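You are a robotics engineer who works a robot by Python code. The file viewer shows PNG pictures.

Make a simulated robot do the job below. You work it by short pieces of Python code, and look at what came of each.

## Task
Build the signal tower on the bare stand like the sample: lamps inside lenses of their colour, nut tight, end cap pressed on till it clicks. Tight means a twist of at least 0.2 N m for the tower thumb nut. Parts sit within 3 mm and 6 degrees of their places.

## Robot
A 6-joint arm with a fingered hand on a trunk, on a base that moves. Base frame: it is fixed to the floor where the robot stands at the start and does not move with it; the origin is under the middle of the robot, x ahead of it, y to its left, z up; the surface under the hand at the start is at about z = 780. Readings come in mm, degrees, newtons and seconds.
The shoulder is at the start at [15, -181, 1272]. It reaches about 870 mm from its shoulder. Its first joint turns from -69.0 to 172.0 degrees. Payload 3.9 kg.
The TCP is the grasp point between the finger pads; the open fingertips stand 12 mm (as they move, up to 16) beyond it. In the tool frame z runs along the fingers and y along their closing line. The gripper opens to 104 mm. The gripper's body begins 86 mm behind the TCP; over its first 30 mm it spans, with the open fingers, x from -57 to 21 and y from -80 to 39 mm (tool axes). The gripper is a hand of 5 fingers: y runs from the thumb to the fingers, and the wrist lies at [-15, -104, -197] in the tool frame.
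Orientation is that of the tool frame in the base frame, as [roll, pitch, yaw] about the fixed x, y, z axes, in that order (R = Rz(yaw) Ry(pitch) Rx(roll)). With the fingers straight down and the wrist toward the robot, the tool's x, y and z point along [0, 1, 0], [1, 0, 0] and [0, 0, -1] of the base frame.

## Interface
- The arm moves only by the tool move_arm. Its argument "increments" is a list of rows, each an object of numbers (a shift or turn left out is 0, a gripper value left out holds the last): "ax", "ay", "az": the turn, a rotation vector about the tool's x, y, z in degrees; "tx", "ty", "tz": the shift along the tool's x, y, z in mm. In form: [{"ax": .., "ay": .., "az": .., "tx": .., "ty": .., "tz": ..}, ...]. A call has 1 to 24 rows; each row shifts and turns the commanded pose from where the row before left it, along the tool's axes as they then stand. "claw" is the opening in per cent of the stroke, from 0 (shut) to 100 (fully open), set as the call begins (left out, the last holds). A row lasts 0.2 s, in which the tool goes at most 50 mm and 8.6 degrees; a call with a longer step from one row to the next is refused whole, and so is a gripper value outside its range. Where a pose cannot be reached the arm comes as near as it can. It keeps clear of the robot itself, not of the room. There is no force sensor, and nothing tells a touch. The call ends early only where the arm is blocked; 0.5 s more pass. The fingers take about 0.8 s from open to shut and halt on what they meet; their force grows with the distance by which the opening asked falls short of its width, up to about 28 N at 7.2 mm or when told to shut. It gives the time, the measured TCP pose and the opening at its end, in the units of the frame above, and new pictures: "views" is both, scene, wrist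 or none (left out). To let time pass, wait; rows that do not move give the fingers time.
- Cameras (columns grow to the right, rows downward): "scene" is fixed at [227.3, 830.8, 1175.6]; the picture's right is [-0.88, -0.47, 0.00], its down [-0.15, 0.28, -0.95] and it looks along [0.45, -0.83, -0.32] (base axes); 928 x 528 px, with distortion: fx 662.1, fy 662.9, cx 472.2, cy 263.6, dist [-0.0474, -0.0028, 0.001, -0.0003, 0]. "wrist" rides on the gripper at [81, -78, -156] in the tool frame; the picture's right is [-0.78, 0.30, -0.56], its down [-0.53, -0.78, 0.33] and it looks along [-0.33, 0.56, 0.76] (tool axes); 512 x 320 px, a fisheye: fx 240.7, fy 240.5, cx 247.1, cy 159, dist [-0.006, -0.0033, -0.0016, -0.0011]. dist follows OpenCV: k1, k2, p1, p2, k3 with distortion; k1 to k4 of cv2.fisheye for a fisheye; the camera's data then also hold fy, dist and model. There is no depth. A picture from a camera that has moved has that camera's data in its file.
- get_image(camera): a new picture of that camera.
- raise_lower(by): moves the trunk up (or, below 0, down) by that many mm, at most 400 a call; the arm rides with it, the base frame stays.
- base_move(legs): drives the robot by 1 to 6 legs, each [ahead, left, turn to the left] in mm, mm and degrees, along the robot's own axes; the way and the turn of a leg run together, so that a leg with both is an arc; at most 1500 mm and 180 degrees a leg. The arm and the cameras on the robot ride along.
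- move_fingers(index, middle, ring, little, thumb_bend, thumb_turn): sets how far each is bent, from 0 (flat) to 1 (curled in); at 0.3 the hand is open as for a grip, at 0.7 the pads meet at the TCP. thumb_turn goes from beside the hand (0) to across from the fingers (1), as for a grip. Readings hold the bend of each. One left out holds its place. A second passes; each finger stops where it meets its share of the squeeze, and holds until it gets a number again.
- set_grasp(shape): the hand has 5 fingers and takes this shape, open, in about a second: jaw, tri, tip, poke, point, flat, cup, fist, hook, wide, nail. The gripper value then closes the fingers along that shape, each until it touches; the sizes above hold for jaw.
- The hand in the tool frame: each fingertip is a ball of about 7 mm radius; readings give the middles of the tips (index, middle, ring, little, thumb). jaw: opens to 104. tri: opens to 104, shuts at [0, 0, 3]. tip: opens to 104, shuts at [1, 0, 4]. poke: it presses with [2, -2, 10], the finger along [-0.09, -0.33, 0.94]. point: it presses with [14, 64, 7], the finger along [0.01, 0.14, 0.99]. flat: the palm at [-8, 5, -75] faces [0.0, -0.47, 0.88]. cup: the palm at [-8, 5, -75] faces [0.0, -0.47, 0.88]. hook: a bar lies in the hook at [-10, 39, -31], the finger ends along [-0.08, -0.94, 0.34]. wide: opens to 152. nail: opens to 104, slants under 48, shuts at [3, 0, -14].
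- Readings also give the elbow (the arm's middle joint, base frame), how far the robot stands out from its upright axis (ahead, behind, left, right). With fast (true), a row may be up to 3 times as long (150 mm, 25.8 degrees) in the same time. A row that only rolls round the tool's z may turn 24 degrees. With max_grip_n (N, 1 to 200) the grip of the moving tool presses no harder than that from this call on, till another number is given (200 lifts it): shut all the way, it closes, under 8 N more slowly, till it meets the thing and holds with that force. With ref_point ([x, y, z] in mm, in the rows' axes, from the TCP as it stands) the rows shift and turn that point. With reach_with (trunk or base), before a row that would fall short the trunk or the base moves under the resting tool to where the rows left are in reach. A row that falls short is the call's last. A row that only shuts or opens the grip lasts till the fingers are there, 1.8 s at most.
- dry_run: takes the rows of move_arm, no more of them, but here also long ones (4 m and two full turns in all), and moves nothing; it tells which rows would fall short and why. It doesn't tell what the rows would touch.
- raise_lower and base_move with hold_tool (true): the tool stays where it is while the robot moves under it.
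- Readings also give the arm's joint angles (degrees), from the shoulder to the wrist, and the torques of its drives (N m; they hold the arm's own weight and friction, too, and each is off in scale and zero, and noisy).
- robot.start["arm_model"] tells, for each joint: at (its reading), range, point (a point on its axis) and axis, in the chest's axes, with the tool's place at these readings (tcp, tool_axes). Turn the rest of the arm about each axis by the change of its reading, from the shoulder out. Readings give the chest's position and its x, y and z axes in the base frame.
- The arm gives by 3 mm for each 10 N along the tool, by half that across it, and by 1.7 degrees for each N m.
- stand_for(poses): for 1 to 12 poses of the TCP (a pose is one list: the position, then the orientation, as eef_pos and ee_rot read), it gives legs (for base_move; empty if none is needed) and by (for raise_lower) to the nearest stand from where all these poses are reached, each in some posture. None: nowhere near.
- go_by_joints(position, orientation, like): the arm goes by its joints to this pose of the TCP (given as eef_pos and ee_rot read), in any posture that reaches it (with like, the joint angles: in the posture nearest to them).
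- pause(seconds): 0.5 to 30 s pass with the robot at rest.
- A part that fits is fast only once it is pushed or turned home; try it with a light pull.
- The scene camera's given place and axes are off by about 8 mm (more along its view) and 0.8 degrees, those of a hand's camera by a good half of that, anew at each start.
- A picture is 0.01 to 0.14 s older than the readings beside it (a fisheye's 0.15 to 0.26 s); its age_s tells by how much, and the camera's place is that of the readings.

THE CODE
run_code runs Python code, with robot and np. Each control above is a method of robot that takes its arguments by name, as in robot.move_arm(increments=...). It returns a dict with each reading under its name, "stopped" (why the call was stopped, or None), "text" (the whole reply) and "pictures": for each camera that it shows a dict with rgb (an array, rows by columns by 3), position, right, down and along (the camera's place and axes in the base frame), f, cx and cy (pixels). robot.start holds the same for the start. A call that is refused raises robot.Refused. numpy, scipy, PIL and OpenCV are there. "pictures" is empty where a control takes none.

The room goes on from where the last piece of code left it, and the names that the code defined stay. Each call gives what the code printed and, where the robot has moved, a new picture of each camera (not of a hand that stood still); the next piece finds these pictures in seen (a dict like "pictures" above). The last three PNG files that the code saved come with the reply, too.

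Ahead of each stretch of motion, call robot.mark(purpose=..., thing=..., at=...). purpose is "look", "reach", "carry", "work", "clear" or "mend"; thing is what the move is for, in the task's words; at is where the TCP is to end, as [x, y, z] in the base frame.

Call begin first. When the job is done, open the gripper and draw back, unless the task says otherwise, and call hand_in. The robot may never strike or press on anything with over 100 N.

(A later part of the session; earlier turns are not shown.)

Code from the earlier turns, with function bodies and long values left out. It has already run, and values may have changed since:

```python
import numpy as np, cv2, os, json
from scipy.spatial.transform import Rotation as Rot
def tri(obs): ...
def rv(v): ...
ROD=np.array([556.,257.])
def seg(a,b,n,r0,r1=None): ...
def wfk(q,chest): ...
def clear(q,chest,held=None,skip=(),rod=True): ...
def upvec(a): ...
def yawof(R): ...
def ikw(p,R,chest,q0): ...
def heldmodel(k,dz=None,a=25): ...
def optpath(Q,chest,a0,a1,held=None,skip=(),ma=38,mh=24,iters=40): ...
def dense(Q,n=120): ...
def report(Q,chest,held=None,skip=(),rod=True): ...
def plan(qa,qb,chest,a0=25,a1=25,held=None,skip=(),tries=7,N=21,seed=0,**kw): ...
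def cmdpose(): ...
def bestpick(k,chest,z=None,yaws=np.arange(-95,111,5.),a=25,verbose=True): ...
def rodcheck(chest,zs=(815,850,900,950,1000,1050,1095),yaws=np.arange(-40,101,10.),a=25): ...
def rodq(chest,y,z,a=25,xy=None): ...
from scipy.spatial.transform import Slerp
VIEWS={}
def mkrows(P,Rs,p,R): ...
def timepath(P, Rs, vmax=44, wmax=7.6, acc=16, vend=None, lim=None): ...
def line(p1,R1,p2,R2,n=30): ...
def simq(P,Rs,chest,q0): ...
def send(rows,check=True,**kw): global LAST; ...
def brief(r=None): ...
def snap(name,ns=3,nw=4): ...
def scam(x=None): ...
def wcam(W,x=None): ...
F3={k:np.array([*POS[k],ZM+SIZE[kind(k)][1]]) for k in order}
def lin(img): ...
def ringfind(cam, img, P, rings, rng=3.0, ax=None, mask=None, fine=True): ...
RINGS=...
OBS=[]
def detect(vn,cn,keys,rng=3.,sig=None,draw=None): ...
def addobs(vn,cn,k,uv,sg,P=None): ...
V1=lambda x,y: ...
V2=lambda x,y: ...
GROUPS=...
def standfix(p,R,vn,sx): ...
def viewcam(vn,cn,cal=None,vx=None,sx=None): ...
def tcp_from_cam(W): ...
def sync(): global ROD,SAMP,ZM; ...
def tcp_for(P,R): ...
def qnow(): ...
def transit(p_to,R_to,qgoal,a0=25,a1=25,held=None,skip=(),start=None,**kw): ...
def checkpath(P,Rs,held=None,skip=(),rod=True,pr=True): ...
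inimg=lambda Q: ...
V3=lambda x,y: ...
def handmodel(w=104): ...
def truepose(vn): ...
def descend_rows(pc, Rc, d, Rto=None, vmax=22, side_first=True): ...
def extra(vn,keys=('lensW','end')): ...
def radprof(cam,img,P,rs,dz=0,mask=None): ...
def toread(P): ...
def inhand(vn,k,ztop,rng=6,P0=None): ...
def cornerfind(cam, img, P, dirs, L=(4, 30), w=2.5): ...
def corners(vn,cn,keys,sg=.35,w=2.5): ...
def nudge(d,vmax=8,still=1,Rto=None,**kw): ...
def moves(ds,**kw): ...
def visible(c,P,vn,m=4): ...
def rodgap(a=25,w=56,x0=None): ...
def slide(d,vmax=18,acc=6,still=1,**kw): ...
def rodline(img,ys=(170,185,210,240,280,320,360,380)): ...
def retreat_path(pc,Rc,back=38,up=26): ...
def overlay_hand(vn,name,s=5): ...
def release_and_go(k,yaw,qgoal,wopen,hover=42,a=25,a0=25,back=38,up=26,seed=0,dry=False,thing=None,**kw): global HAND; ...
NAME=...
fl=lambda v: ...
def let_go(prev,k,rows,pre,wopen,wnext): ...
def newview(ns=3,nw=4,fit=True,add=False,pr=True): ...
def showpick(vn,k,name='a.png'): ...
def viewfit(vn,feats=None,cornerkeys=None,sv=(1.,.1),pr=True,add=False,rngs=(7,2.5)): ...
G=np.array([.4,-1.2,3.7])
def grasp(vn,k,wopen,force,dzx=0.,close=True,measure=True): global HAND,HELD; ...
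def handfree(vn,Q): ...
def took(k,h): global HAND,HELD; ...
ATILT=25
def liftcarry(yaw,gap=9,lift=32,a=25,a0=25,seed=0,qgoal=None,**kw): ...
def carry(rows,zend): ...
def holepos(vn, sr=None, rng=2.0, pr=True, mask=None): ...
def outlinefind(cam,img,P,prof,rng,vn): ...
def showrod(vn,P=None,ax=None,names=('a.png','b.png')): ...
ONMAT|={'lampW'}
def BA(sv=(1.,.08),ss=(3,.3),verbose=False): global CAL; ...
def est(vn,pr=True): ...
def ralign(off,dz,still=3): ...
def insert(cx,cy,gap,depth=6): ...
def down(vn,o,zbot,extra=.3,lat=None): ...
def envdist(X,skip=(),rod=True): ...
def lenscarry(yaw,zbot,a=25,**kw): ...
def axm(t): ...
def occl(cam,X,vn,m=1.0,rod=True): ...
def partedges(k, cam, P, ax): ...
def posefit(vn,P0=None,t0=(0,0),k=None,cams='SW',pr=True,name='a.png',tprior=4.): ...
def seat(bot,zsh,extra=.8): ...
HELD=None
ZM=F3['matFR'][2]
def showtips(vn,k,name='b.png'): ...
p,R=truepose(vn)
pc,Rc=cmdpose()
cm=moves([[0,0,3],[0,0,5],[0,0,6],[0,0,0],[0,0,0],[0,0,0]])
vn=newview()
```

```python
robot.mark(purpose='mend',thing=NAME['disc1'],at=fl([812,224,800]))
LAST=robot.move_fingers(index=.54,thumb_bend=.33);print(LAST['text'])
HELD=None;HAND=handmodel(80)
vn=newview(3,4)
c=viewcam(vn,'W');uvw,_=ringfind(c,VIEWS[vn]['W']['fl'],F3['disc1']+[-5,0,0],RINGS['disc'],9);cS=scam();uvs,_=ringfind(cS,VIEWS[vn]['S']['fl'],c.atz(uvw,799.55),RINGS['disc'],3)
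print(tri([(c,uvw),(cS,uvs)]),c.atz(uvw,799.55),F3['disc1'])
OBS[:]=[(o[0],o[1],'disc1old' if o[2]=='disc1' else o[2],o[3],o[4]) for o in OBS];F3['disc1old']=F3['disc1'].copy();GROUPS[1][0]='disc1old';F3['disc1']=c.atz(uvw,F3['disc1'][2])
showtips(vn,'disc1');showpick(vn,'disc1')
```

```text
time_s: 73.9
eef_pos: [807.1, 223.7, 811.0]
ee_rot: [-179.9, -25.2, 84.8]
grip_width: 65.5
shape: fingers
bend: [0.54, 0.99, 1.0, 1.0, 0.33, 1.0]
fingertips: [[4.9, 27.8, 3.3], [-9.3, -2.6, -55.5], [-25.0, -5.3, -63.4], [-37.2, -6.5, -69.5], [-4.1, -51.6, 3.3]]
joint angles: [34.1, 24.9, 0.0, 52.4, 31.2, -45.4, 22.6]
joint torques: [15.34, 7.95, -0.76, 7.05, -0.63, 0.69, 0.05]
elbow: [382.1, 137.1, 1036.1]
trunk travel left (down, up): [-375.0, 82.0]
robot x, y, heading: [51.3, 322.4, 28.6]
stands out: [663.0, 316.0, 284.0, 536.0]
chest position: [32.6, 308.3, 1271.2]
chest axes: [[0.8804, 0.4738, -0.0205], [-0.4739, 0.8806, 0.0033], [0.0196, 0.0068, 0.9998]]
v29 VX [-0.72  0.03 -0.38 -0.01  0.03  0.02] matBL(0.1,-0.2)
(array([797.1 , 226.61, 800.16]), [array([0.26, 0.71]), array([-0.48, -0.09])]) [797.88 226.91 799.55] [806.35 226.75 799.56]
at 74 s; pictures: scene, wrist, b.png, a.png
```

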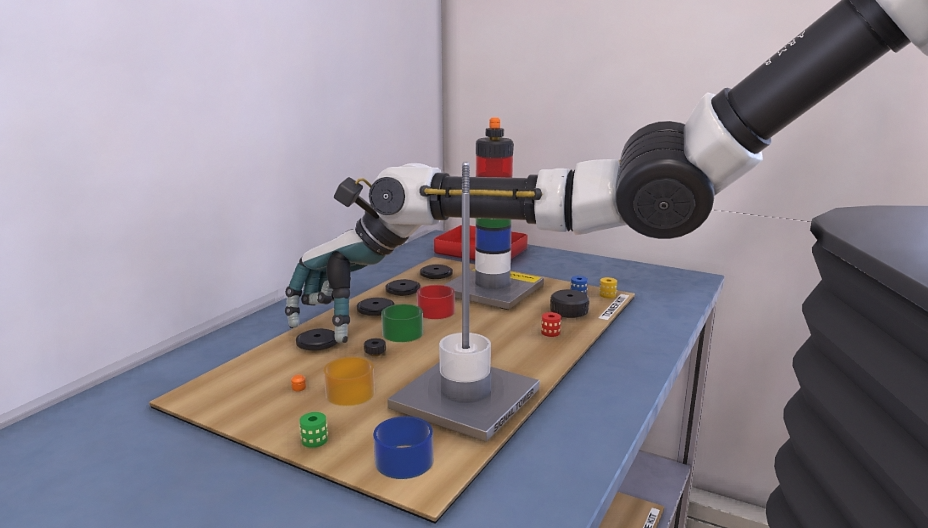

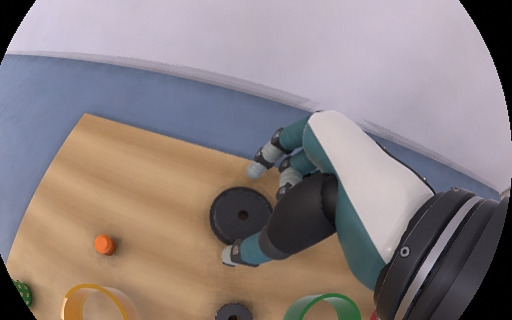

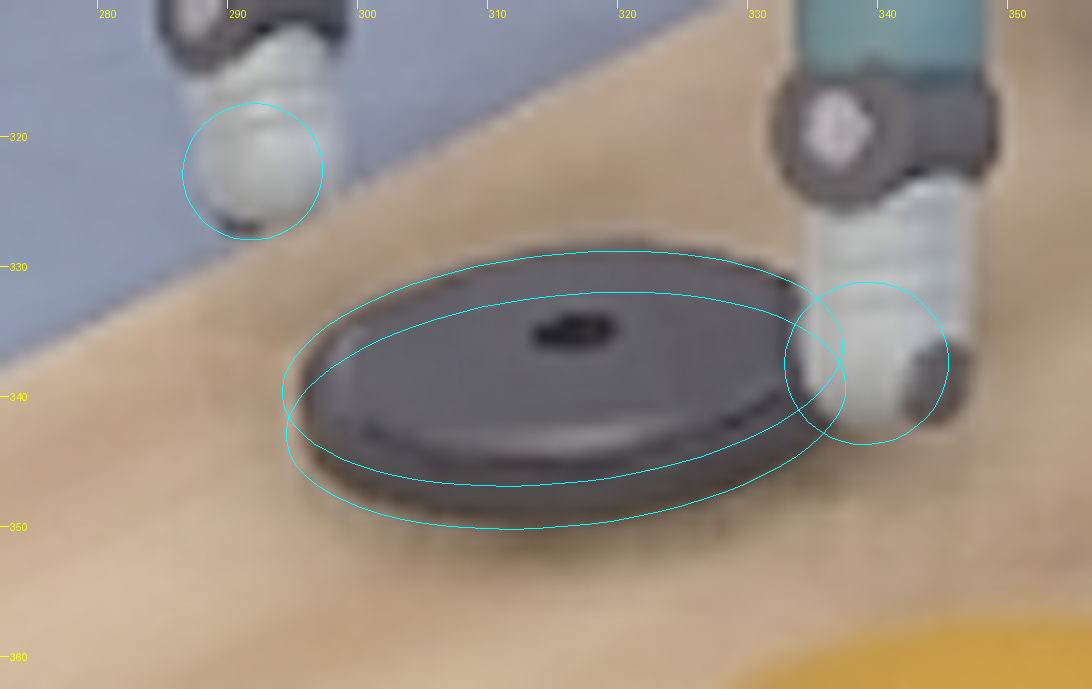

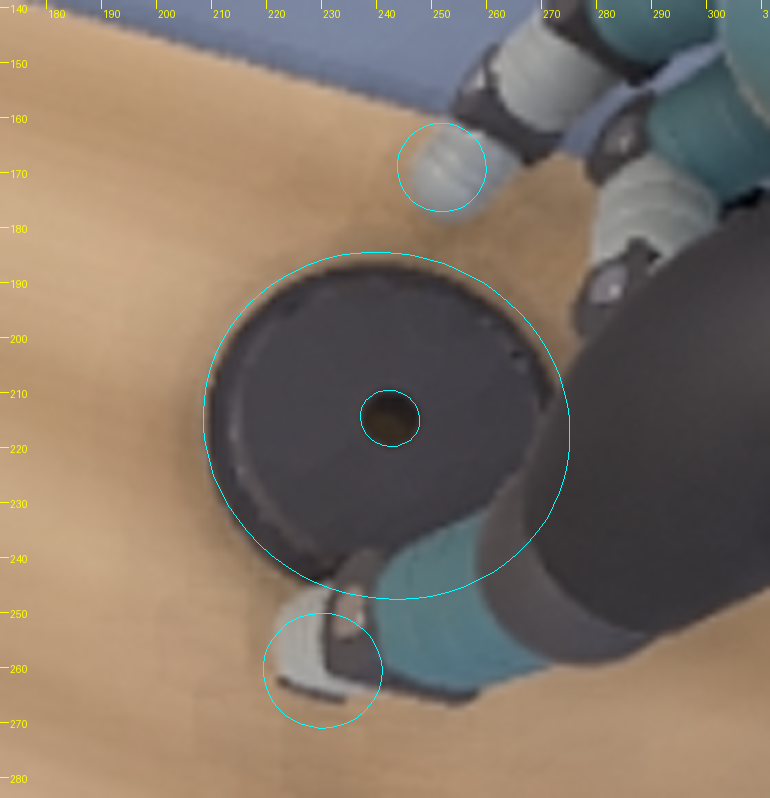

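```python
LAST=robot.pause(seconds=0.5);brief();print(LAST['bend'])
vn=newview(5,5)
c=viewcam(vn,'W');uvw,_=ringfind(c,VIEWS[vn]['W']['fl'],F3['disc1'],RINGS['disc'],4);cS=scam();uvs,_=ringfind(cS,VIEWS[vn]['S']['fl'],c.atz(uvw,799.55),RINGS['disc'],3)
print(tri([(c,uvw),(cS,uvs)]),c.atz(uvw,799.55));F3['disc1']=c.atz(uvw,F3['disc1'][2])
showtips(vn,'disc1');showpick(vn,'disc1')
```

```text
t 74.4 p [807.1 223.7 811. ] yaw -5.2 up [ 0.43 -0.   -0.91] w 68.4 tips [5.8, 28.5, 4.4] [-5.2, -55.0, 2.7] q [34.1, 24.9, 0.0, 52.4, 31.2, -45.4, 22.6] tq [15.87, 7.82, -0.87, 6.71, -0.64, 0.65, 0.06]
[0.54, 0.99, 1.0, 1.0, 0.36, 1.0]
v30 VX [-0.7   0.01 -0.41 -0.01  0.03  0.02] matBL(0.0,-0.2)
(array([797.05, 226.57, 800.15]), [array([0.23, 0.64]), array([-0.43, -0.08])]) [797.77 226.84 799.55]
at 74 s; pictures: scene, wrist, b.png, a.png
```

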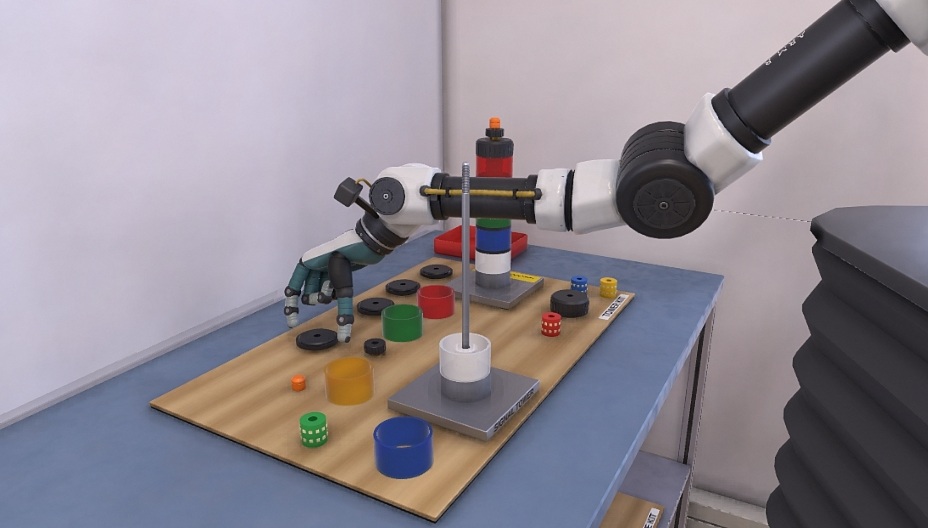

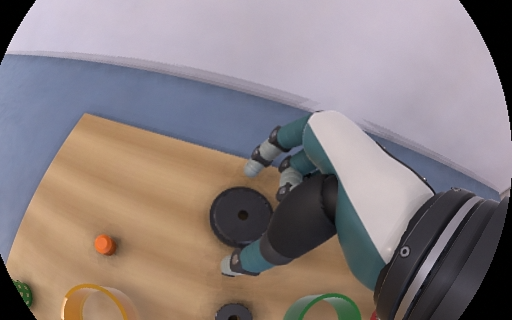

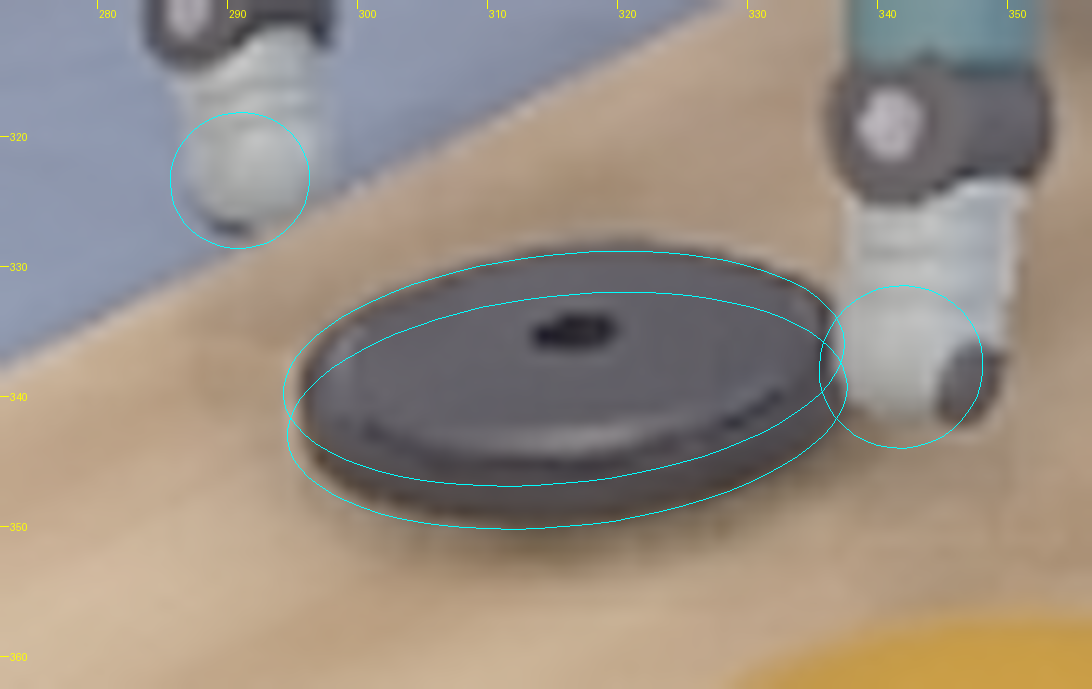

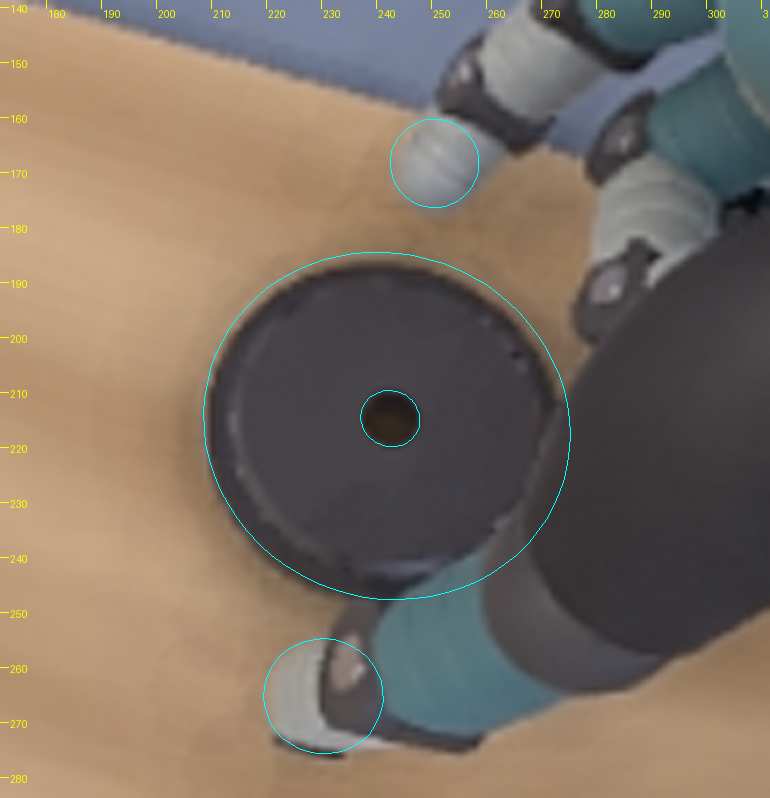

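```python
LAST=robot.move_fingers(index=.49,thumb_bend=.45,thumb_turn=.94);brief();print(LAST['bend'])
LAST=robot.pause(seconds=0.5);brief();print(LAST['bend'])
vn=newview(5,5);showtips(vn,'disc1');showpick(vn,'disc1')
```

```text
t 75.7 p [807.1 223.7 811. ] yaw -5.2 up [ 0.43 -0.   -0.91] w 60.5 tips [5.8, 33.3, 4.2] [9.0, -42.2, 2.4] q [34.1, 24.9, 0.0, 52.4, 31.2, -45.4, 22.6] tq [15.54, 7.95, -0.91, 6.98, -0.62, 0.67, 0.06]
[0.49, 0.99, 1.0, 1.0, 0.44, 0.96]
t 76.2 p [807.1 223.7 811. ] yaw -5.2 up [ 0.43 -0.   -0.91] w 60.0 tips [5.8, 33.3, 4.2] [8.6, -41.1, 2.5] q [34.1, 24.9, 0.0, 52.4, 31.2, -45.4, 22.6] tq [15.27, 8.02, -0.91, 6.83, -0.6, 0.69, 0.01]
[0.49, 0.99, 1.0, 1.0, 0.45, 0.96]
v31 VX [-0.66  0.05 -0.34 -0.01  0.03  0.02] matBL(0.1,-0.2)
at 76 s; pictures: scene, wrist, b.png, a.png
```

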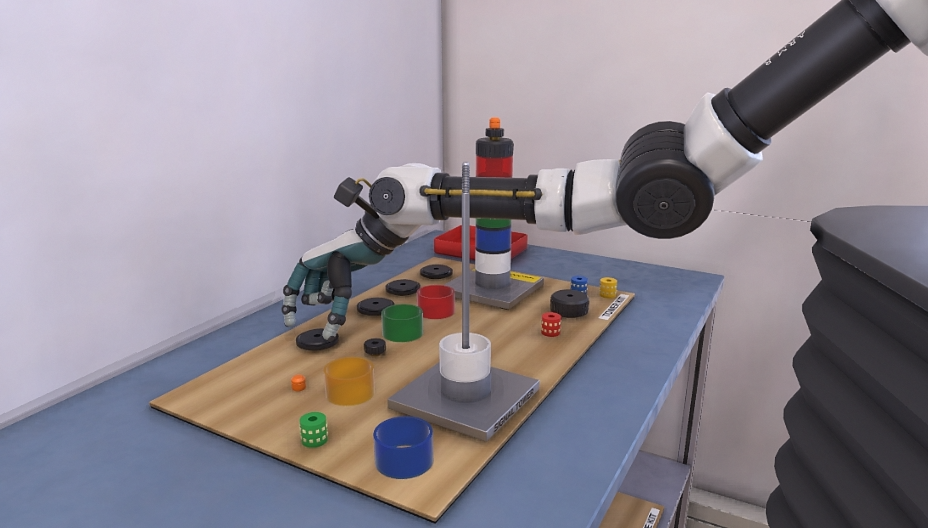

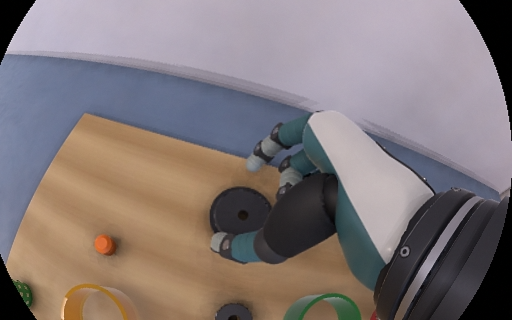

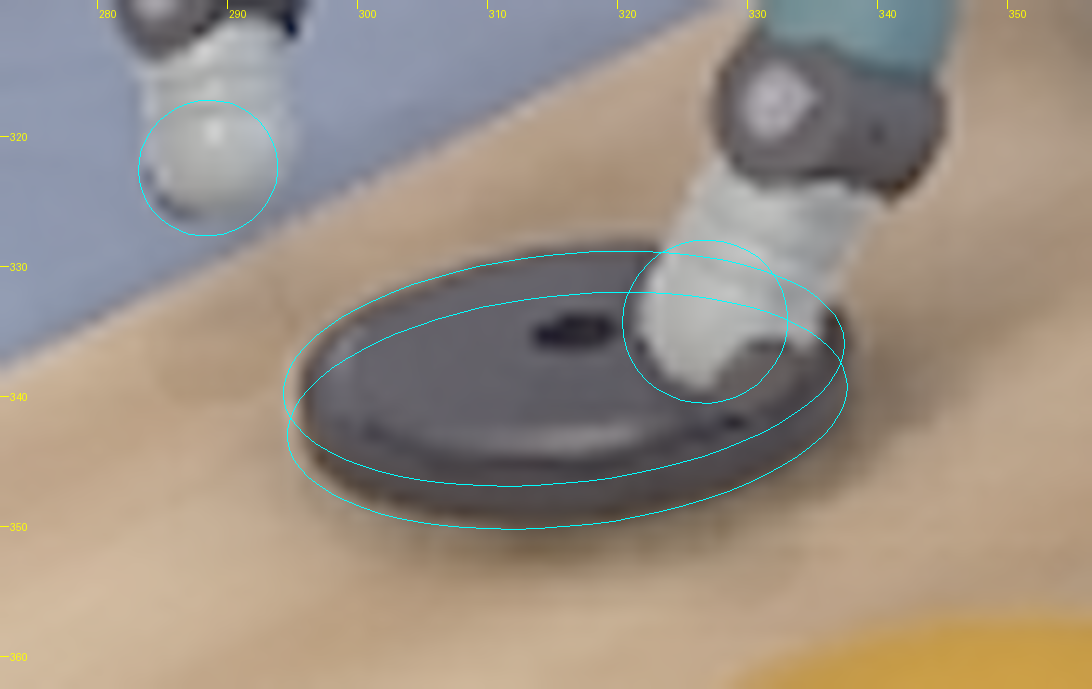

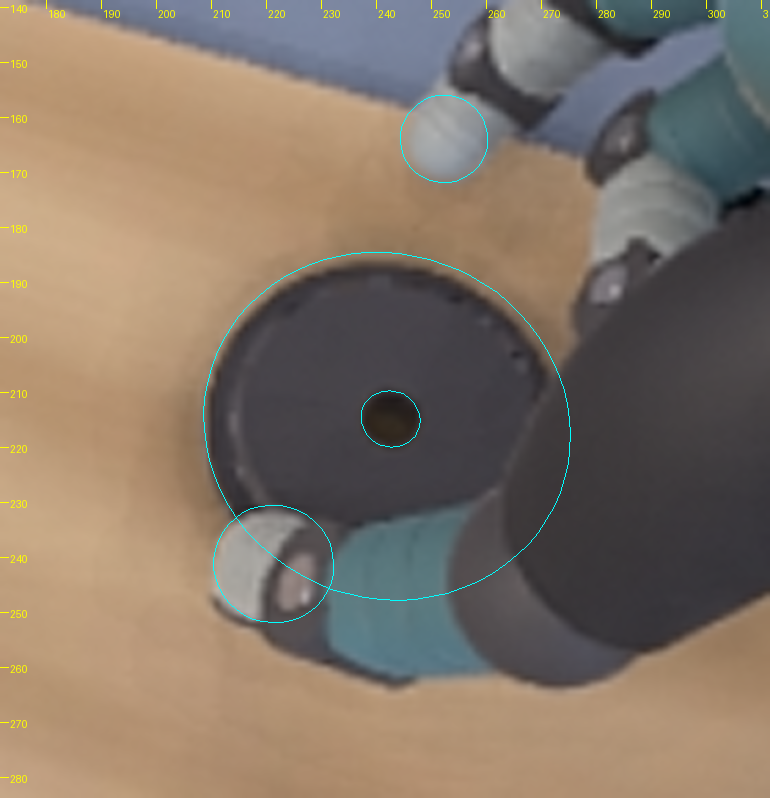

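```python
BLEAN=0.
def Rtool(yaw,a=25,b=None):
    b=BLEAN if b is None else b
    base=np.array([[0,1,0],[1,0,0],[0,0,-1.]]).T
    return rv([0,0,yaw])@base@rv([b,0,0])@rv([0,a,0])
def upvec(a): return Rtool(0,a)[2]
YC=0.;XC=0.
def handmodel(w=104):
    yi=YC+w/2+8;yt=-YC+w/2+8;fi=(yi-7)/52;ft=(yt-7)/52
    H=[]
    for x in (9,-18,-45): H+=seg((x,30,-74),(x,-35,-108),4,14)
    H+=seg((-15,-50,-120),(-15,-75,-158),3,27,32)
    H+=[(85,-85,-166,22),(55,-80,-163,11),(30,-76,-160,11)]
    pip=(7+XC/2,36+16*fi,-30);H+=seg((13,38,-66),pip,3,10)+seg(pip,(XC,yi,4),4,9,7)[1:]
    H+=[(-9,43,-48,9),(-9,43,-29,8),(-9,18,-27,8),(-29,39,-50,9),(-28,38,-34,8),(-26,14,-35,8),(-47,35,-55,9),(-45,35,-44,8),(-40,13,-43,8)]
    m=(4+XC/2,-25-20*ft,-48);H+=seg((8,-28,-88),m,3,14)+seg(m,(1+XC,-yt,3),5,11,8)[1:]
    return np.array(H)
def mode(m):
    global G,BLEAN,YC,XC,ATILT
    if m=='disc': G=np.array([5.9,-21.,3.5]);BLEAN=-1.8;YC=-21;XC=5.9;ATILT=23
    else: G=np.array([.4,-1.2,3.7]);BLEAN=0.;YC=0;XC=0;ATILT=25
mode('disc');print(rodgap(23,52,G),upvec(23))
LAST=robot.move_fingers(index=.61,thumb_bend=.31,thumb_turn=.96);brief();print(LAST['bend'])
HAND=handmodel(62);sync()
pt,Rt=truepose(vn);pc,Rc=cmdpose();Rg=Rtool(-5,23)
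want=tcp_for([*F3['disc1'][:2],ZM+7.3],Rg);d=want-pt;d[2]=want[2]-pc[2];print(pt,pc,want,d)
# sideways first (the disc is 10 mm off), then down
P=pc+np.array([[d[0]*.45,d[1]*.45,0],[d[0]*.9,d[1]*.9,d[2]*.05],[d[0],d[1],d[2]*.35],[d[0],d[1],d[2]*.7],[d[0],d[1],d[2]]]);Rs=Slerp([0,1],Rot.from_matrix(np.array([Rc,Rg])))([.45,.9,1,1,1]).as_matrix()
checkpath(P,Rs,skip=('disc1',))
T=np.array(LAST['fingertips'])[[0,4]]
for p_,R_ in zip(P,Rs):
    X=p_+(pt-pc)*[1,1,0]+T@R_.T;print(np.hypot(*(X[:,:2]-F3['disc1'][:2]).T),X[:,2]-ZM)
```

```text
[12.7 13.4 15.8 16.9] [ 0.39  0.03 -0.92]
t 77.4 p [807.1 223.7 811. ] yaw -5.2 up [ 0.43 -0.   -0.91] w 62.9 tips [7.4, 19.8, 4.0] [6.9, -58.4, 1.4] q [34.1, 24.9, 0.0, 52.4, 31.2, -45.4, 22.6] tq [15.19, 7.89, -0.87, 6.85, -0.59, 0.66, 0.04]
[0.6, 0.99, 1.0, 1.0, 0.34, 0.95]
[808.36 225.74 810.98] [806.52 223.97 811.17] [818.05 218.24 796.17] [  9.69  -7.49 -15.  ]
rows 5 ikerr 0.2 {'arm': 50, 'hand': -1, 'own': 151, 'sv': 48, 'jm': 43, 'L': 20, 'turn': 0} max dq [1. 0. 0. 2. 1. 1. 1.]
[35.49 43.28] [23.53 24.58]
[39.81 38.49] [22.92 22.9 ]
[40.81 37.45] [18.46 18.2 ]
[40.81 37.45] [13.21 12.95]
[40.81 37.45] [8.71 8.45]
at 77 s; pictures: scene, wrist
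```

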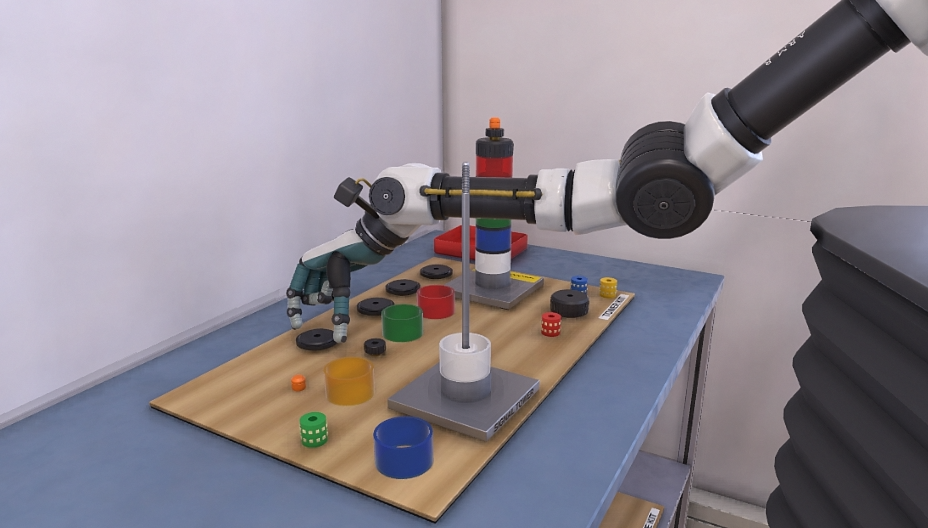

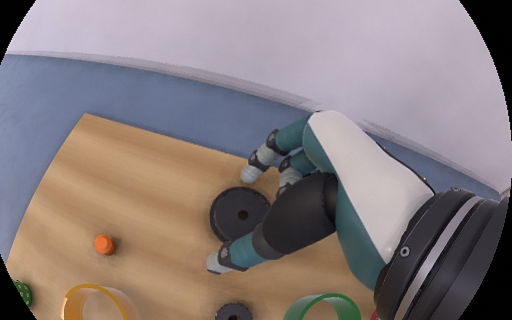

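```python
def mode(m):
    global G,BLEAN,YC,XC,ATILT
    if m=='disc': G=np.array([6.8,-20.5,3.1]);BLEAN=-2.2;YC=-20;XC=6.5;ATILT=23
    else: G=np.array([.4,-1.2,3.7]);BLEAN=0.;YC=0;XC=0;ATILT=25
mode('disc');Rg=Rtool(-5,23)
want=tcp_for([*F3['disc1'][:2],ZM+6.3],Rg);d=want-pt;d[2]=want[2]-pc[2]
P=pc+np.array([[d[0]*.45,d[1]*.45,0],[d[0]*.9,d[1]*.9,d[2]*.05],[d[0],d[1],d[2]*.35],[d[0],d[1],d[2]*.7],[d[0],d[1],d[2]]]);Rs=Slerp([0,1],Rot.from_matrix(np.array([Rc,Rg])))([.45,.9,1,1,1]).as_matrix()
send(mkrows(P,Rs,pc,Rc)+[{}]*3,max_grip_n=6);brief()
vn=newview(4,4);p,R=truepose(vn);T=p+np.array(LAST['fingertips'])[[0,4]]@R.T
c=viewcam(vn,'W');uvw,_=ringfind(c,VIEWS[vn]['W']['fl'],F3['disc1'],RINGS['disc'],4);D_=c.atz(uvw,799.55)
print(P[-1],p,'disc',D_,'G-disc',p+R@G-D_,'tips r',np.hypot(*(T[:,:2]-D_[:2]).T),'h',T[:,2]-ZM);showtips(vn,'disc1');showpick(vn,'disc1')
```

```text
t 79.1 p [816.3 215.9 797.4] yaw -5.2 up [ 0.39  0.04 -0.92] w 63.2 tips [6.4, 19.5, 4.2] [7.3, -59.3, 1.4] q [36.6, 24.0, 0.0, 45.5, 29.9, -40.0, 18.7] tq [13.86, 6.06, -0.95, 5.8, -0.57, 0.22, 0.08]
v32 VX [ 0.17  0.2   0.36  0.02 -0.01 -0.  ] matBL(0.0,0.1)
[815.67 215.85 794.58] [816.31 216.66 796.58] disc [797.37 225.92 799.55] G-disc [-0.78  0.02 -3.94] tips r [39.24 39.62] h [8.64 8.62]
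at 79 s; pictures: scene, wrist, b.png, a.png
```

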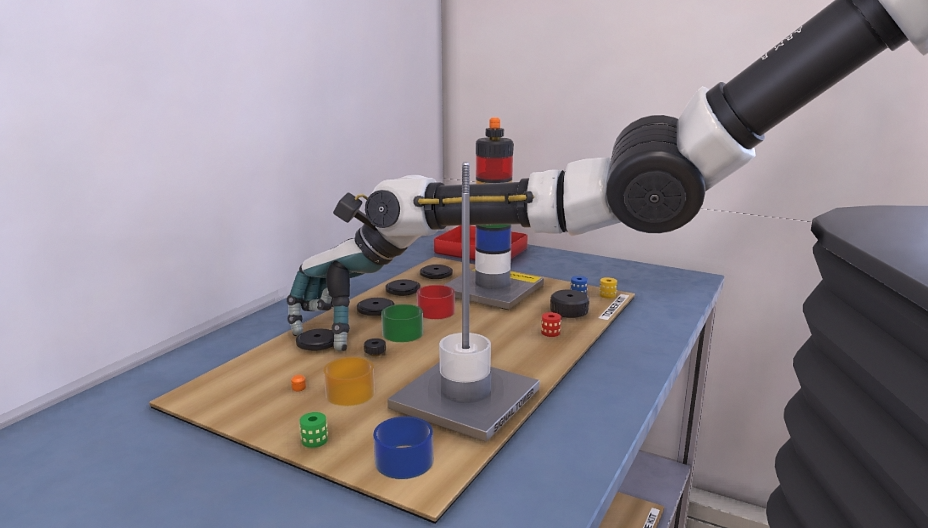

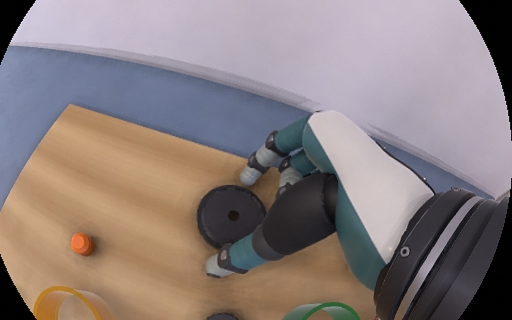

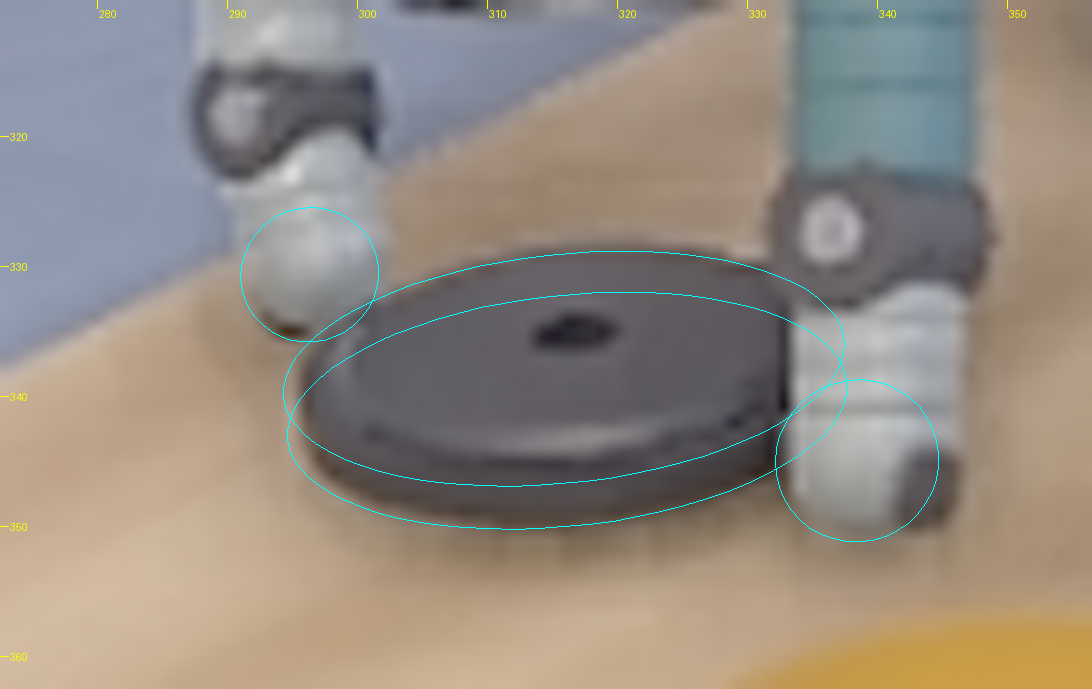

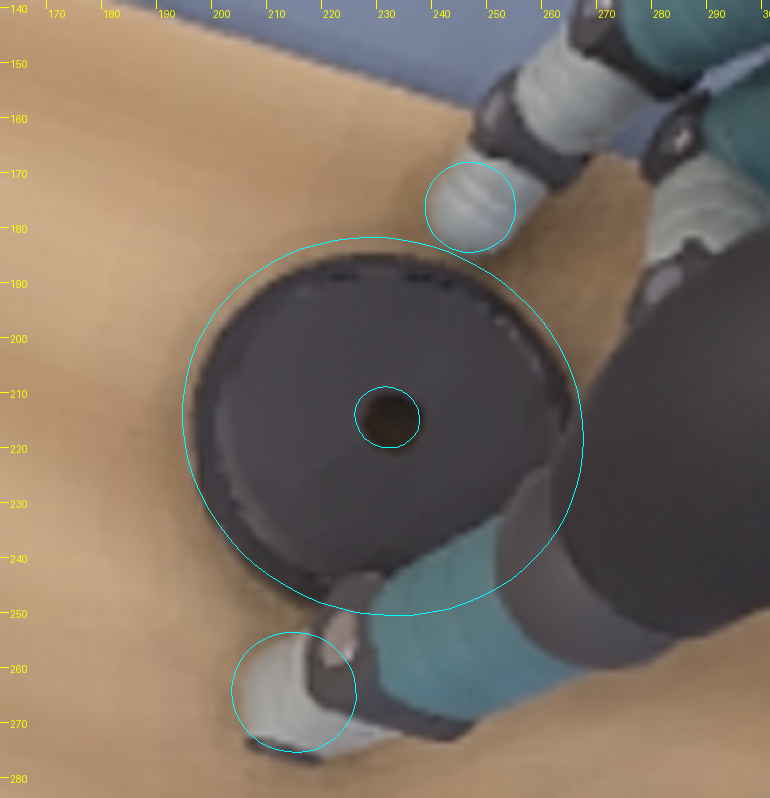

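```python
LAST=robot.move_fingers(index=.675,thumb_bend=.365);brief();print(LAST['bend'])
ONMAT.add('disc1');vn=took('disc1',11.8);showtips(vn,'disc1')
```

```text
t 80.4 p [816.1 215.8 797.8] yaw -5.1 up [ 0.39  0.04 -0.92] w 52.4 tips [6.4, 17.7, 4.2] [11.7, -50.0, 3.7] q [36.8, 24.1, 0.0, 45.3, 30.3, -40.1, 18.5] tq [13.56, 6.96, -0.48, 5.04, -0.53, 0.22, -0.17]
[0.62, 0.99, 1.0, 1.0, 0.36, 0.93]
v33 VX [-0.17  0.24  0.13  0.01  0.    0.01] matBL(0.1,0.0)
held {'k': 'disc1', 'top': array([  8.47, -16.06,   0.55]), 'h': 11.8, 'uv': array([233.78, 211.35]), 'vn': 'v33'} moved by [ 2.92 -1.2   0.  ] pinch over mat 9.097664985256529
at 80 s; pictures: scene, wrist, a.png, b.png
```

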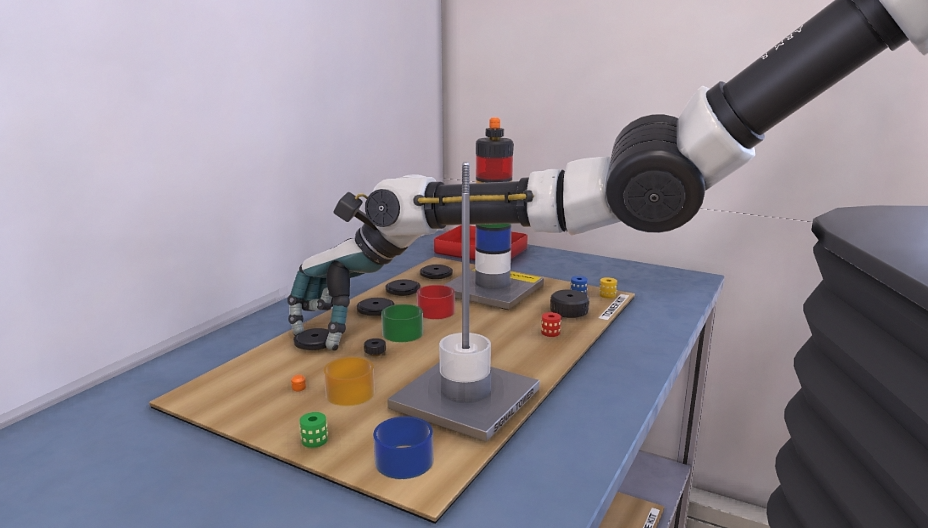

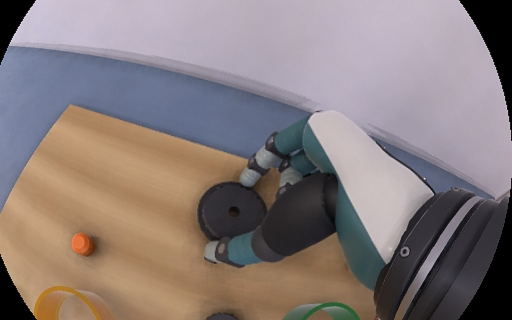

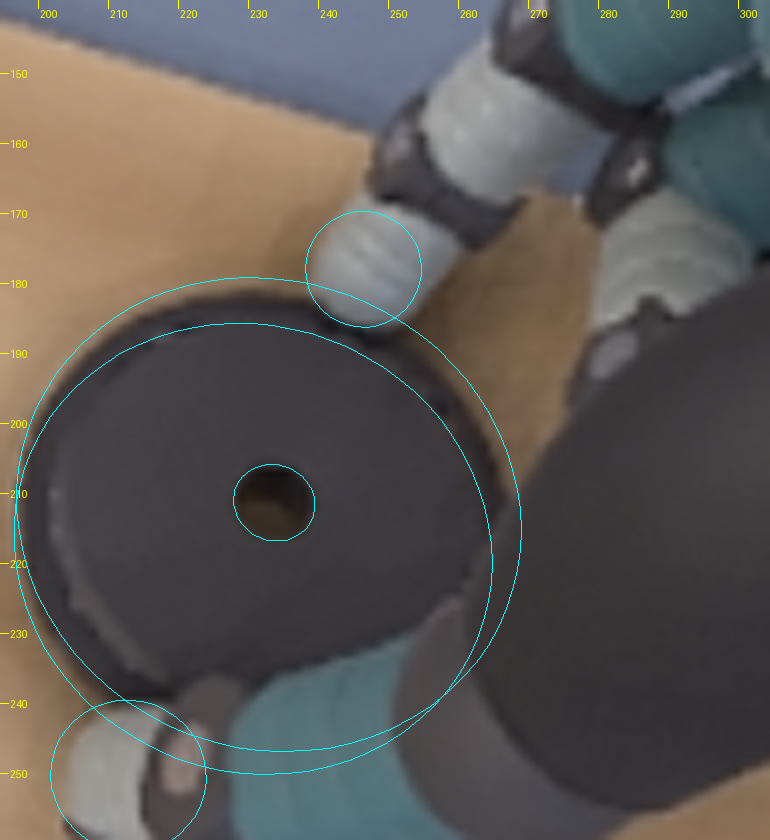

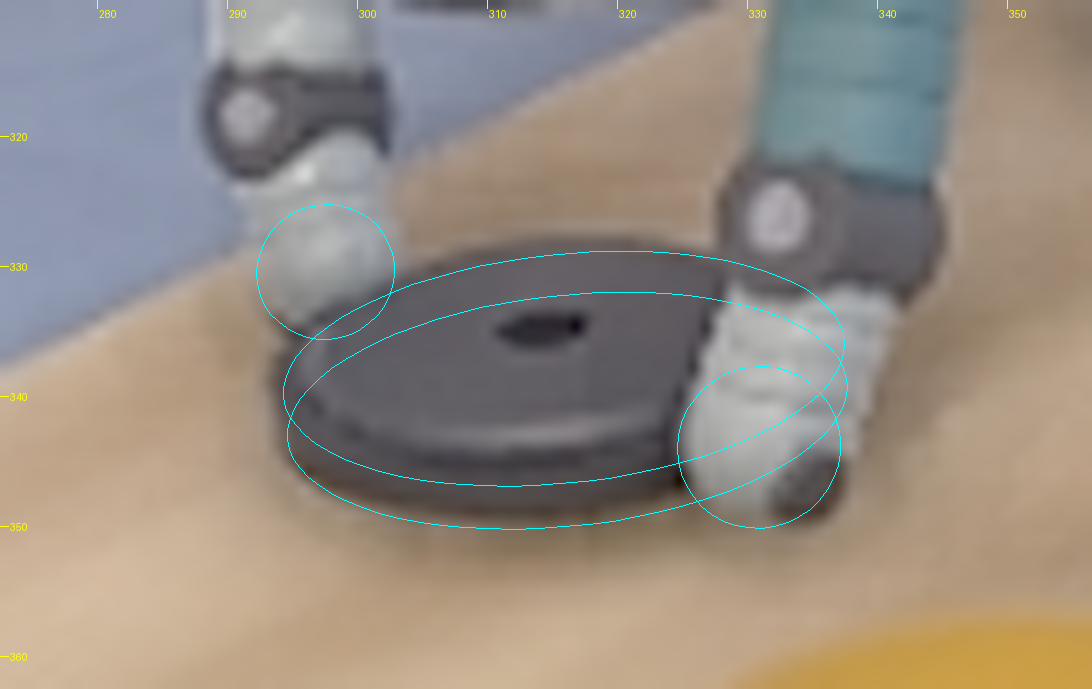

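```python
robot.mark(purpose='carry',thing=NAME['disc1'],at=fl([*ROD,866]))
cm=moves([[0,0,3],[0,0,5],[0,0,6],[0,0,0],[0,0,0],[0,0,0]]);brief()
vn=newview();x,bot=posefit(vn);print(HELD['top'])
```

```text
t 81.8 p [815.7 215.8 808.5] yaw -5.1 up [ 0.39  0.04 -0.92] w 55.0 tips [6.1, 17.1, 4.0] [6.1, -52.9, 3.0] q [35.4, 24.6, 0.0, 49.2, 29.3, -42.3, 20.7] tq [15.23, 8.24, -1.18, 7.03, -0.6, 0.64, 0.03]
v34 VX [-0.82  0.61  0.1   0.02  0.02  0.04] matBL(0.2,-0.1)
v34 top-rod [243.94 -33.95] z 807.9 bottom-rod [242.51 -33.95] z 796.2 tilt [0.04 6.94] tool [  6.43 -18.32   1.46] score 14.03
[  8.47 -16.06   0.55]
at 82 s; pictures: scene, wrist, a.png
```

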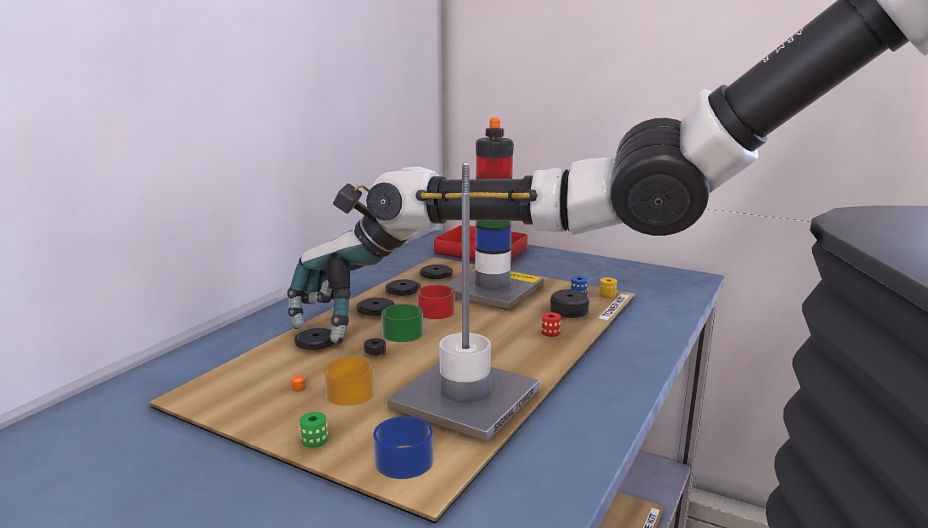

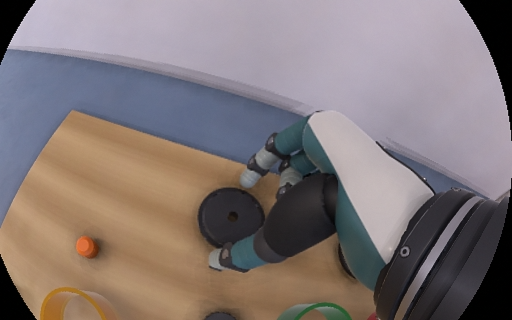

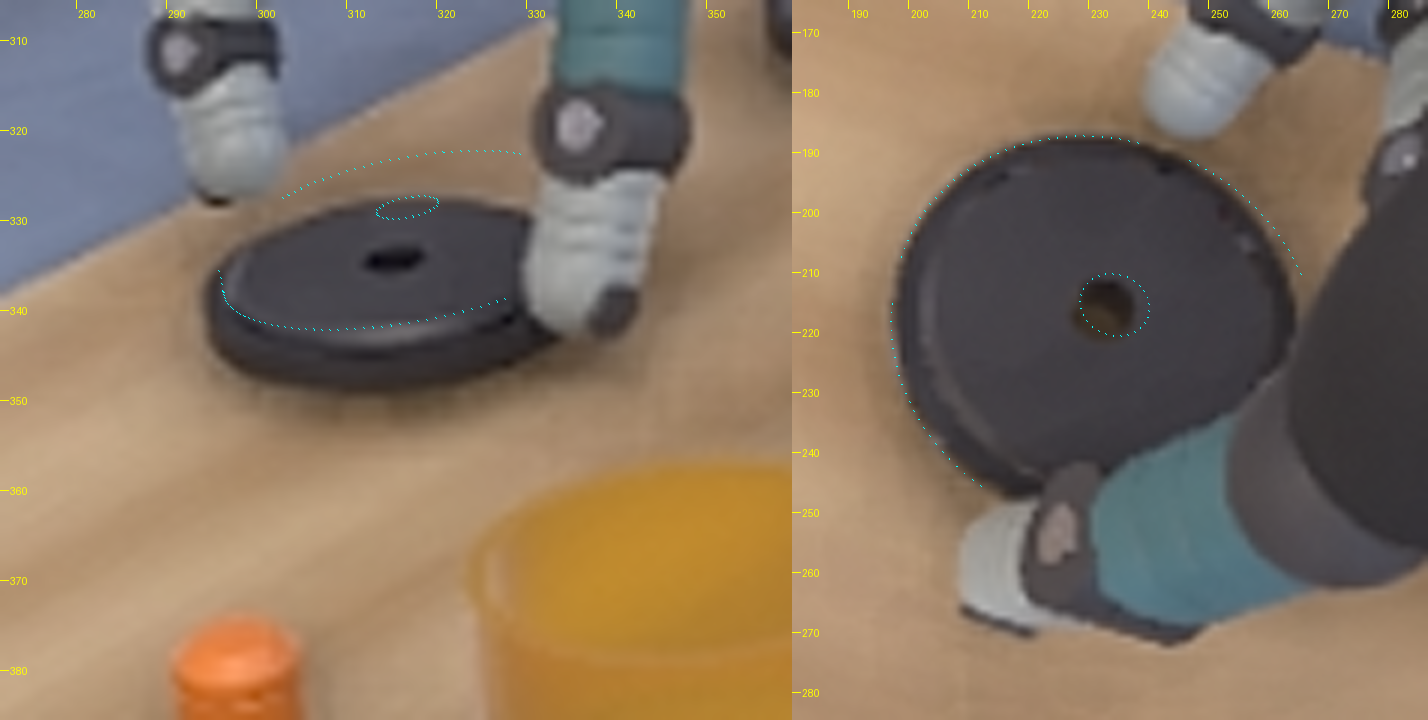

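```python
robot.mark(purpose='mend',thing=NAME['disc1'],at=fl([818,216,797]))
c=viewcam(vn,'W');uvw,_=ringfind(c,VIEWS[vn]['W']['fl'],F3['disc1']+[2,-1,0],RINGS['disc'],5);F3['disc1']=c.atz(uvw,799.55);print(F3['disc1'])
HELD=None
def mode(m):
    global G,BLEAN,YC,XC,ATILT
    if m=='disc': G=np.array([6.3,-20.,3.6]);BLEAN=-1.6;YC=-20;XC=6.3;ATILT=23
    else: G=np.array([.4,-1.2,3.7]);BLEAN=0.;YC=0;XC=0;ATILT=25
mode('disc')
LAST=robot.move_fingers(index=.605,thumb_bend=.325,thumb_turn=.96);brief();print(LAST['bend'])
pt,Rt=truepose(vn);pc,Rc=cmdpose();Rg=Rtool(-5,23)
want=tcp_for([*F3['disc1'][:2],ZM+7.9],Rg);d=want-pt;d[2]=want[2]-pc[2];print(pc,pt,d)
P=pc+np.array([[d[0]*.6,d[1]*.6,d[2]*.05],[d[0],d[1],d[2]*.3],[d[0],d[1],d[2]*.7],[d[0],d[1],d[2]]]);Rs=Slerp([0,1],Rot.from_matrix(np.array([Rc,Rg])))([.6,1,1,1]).as_matrix()
send(mkrows(P,Rs,pc,Rc)+[{}]*3,max_grip_n=9);brief()
def tipstate(vn,k):
    p,R=truepose(vn);T=p+np.array(LAST['fingertips'])[[0,4]]@R.T
    c=viewcam(vn,'W');uvw,_=ringfind(c,VIEWS[vn]['W']['fl'],F3[k],RINGS['disc'],4);D_=c.atz(uvw,799.55)
    print('tcp',p,'disc',D_,'G-disc',p+R@G-D_,'tips r',np.hypot(*(T[:,:2]-D_[:2]).T),'h',T[:,2]-ZM);showtips(vn,k);showpick(vn,k)
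vn=newview(4,4);print(P[-1]);tipstate(vn,'disc1')
```

```text
[800.42 224.05 799.55]
t 82.8 p [815.6 215.7 808.3] yaw -5.1 up [ 0.39  0.04 -0.92] w 62.6 tips [6.2, 20.5, 4.2] [5.5, -57.5, 2.0] q [35.4, 24.6, 0.0, 49.2, 29.3, -42.3, 20.6] tq [15.83, 7.78, -0.85, 6.68, -0.65, 0.73, 0.07]
[0.6, 0.99, 1.0, 1.0, 0.32, 0.94]
[815.19 215.81 808.75] [816.03 215.32 807.42] [  3.65  -0.19 -12.14]
t 84.6 p [819.5 214.8 797.4] yaw -5.1 up [ 0.39  0.03 -0.92] w 61.8 tips [4.7, 19.3, 4.2] [5.5, -57.5, 2.0] q [38.3, 24.0, 0.0, 43.0, 30.2, -39.8, 17.5] tq [13.39, 6.7, -0.87, 5.25, -0.63, 0.18, -0.08]
v35 VX [ 0.48  0.19  0.58  0.02 -0.03 -0.01] matBL(0.0,0.2)
[818.84 215.62 796.61]
tcp [819.56 216.17 797.79] disc [800.22 224.83 799.55] G-disc [ 0.12  0.34 -3.29] tips r [39.41 37.45] h [9.04 8.94]
at 85 s; pictures: scene, wrist, b.png, a.png
```

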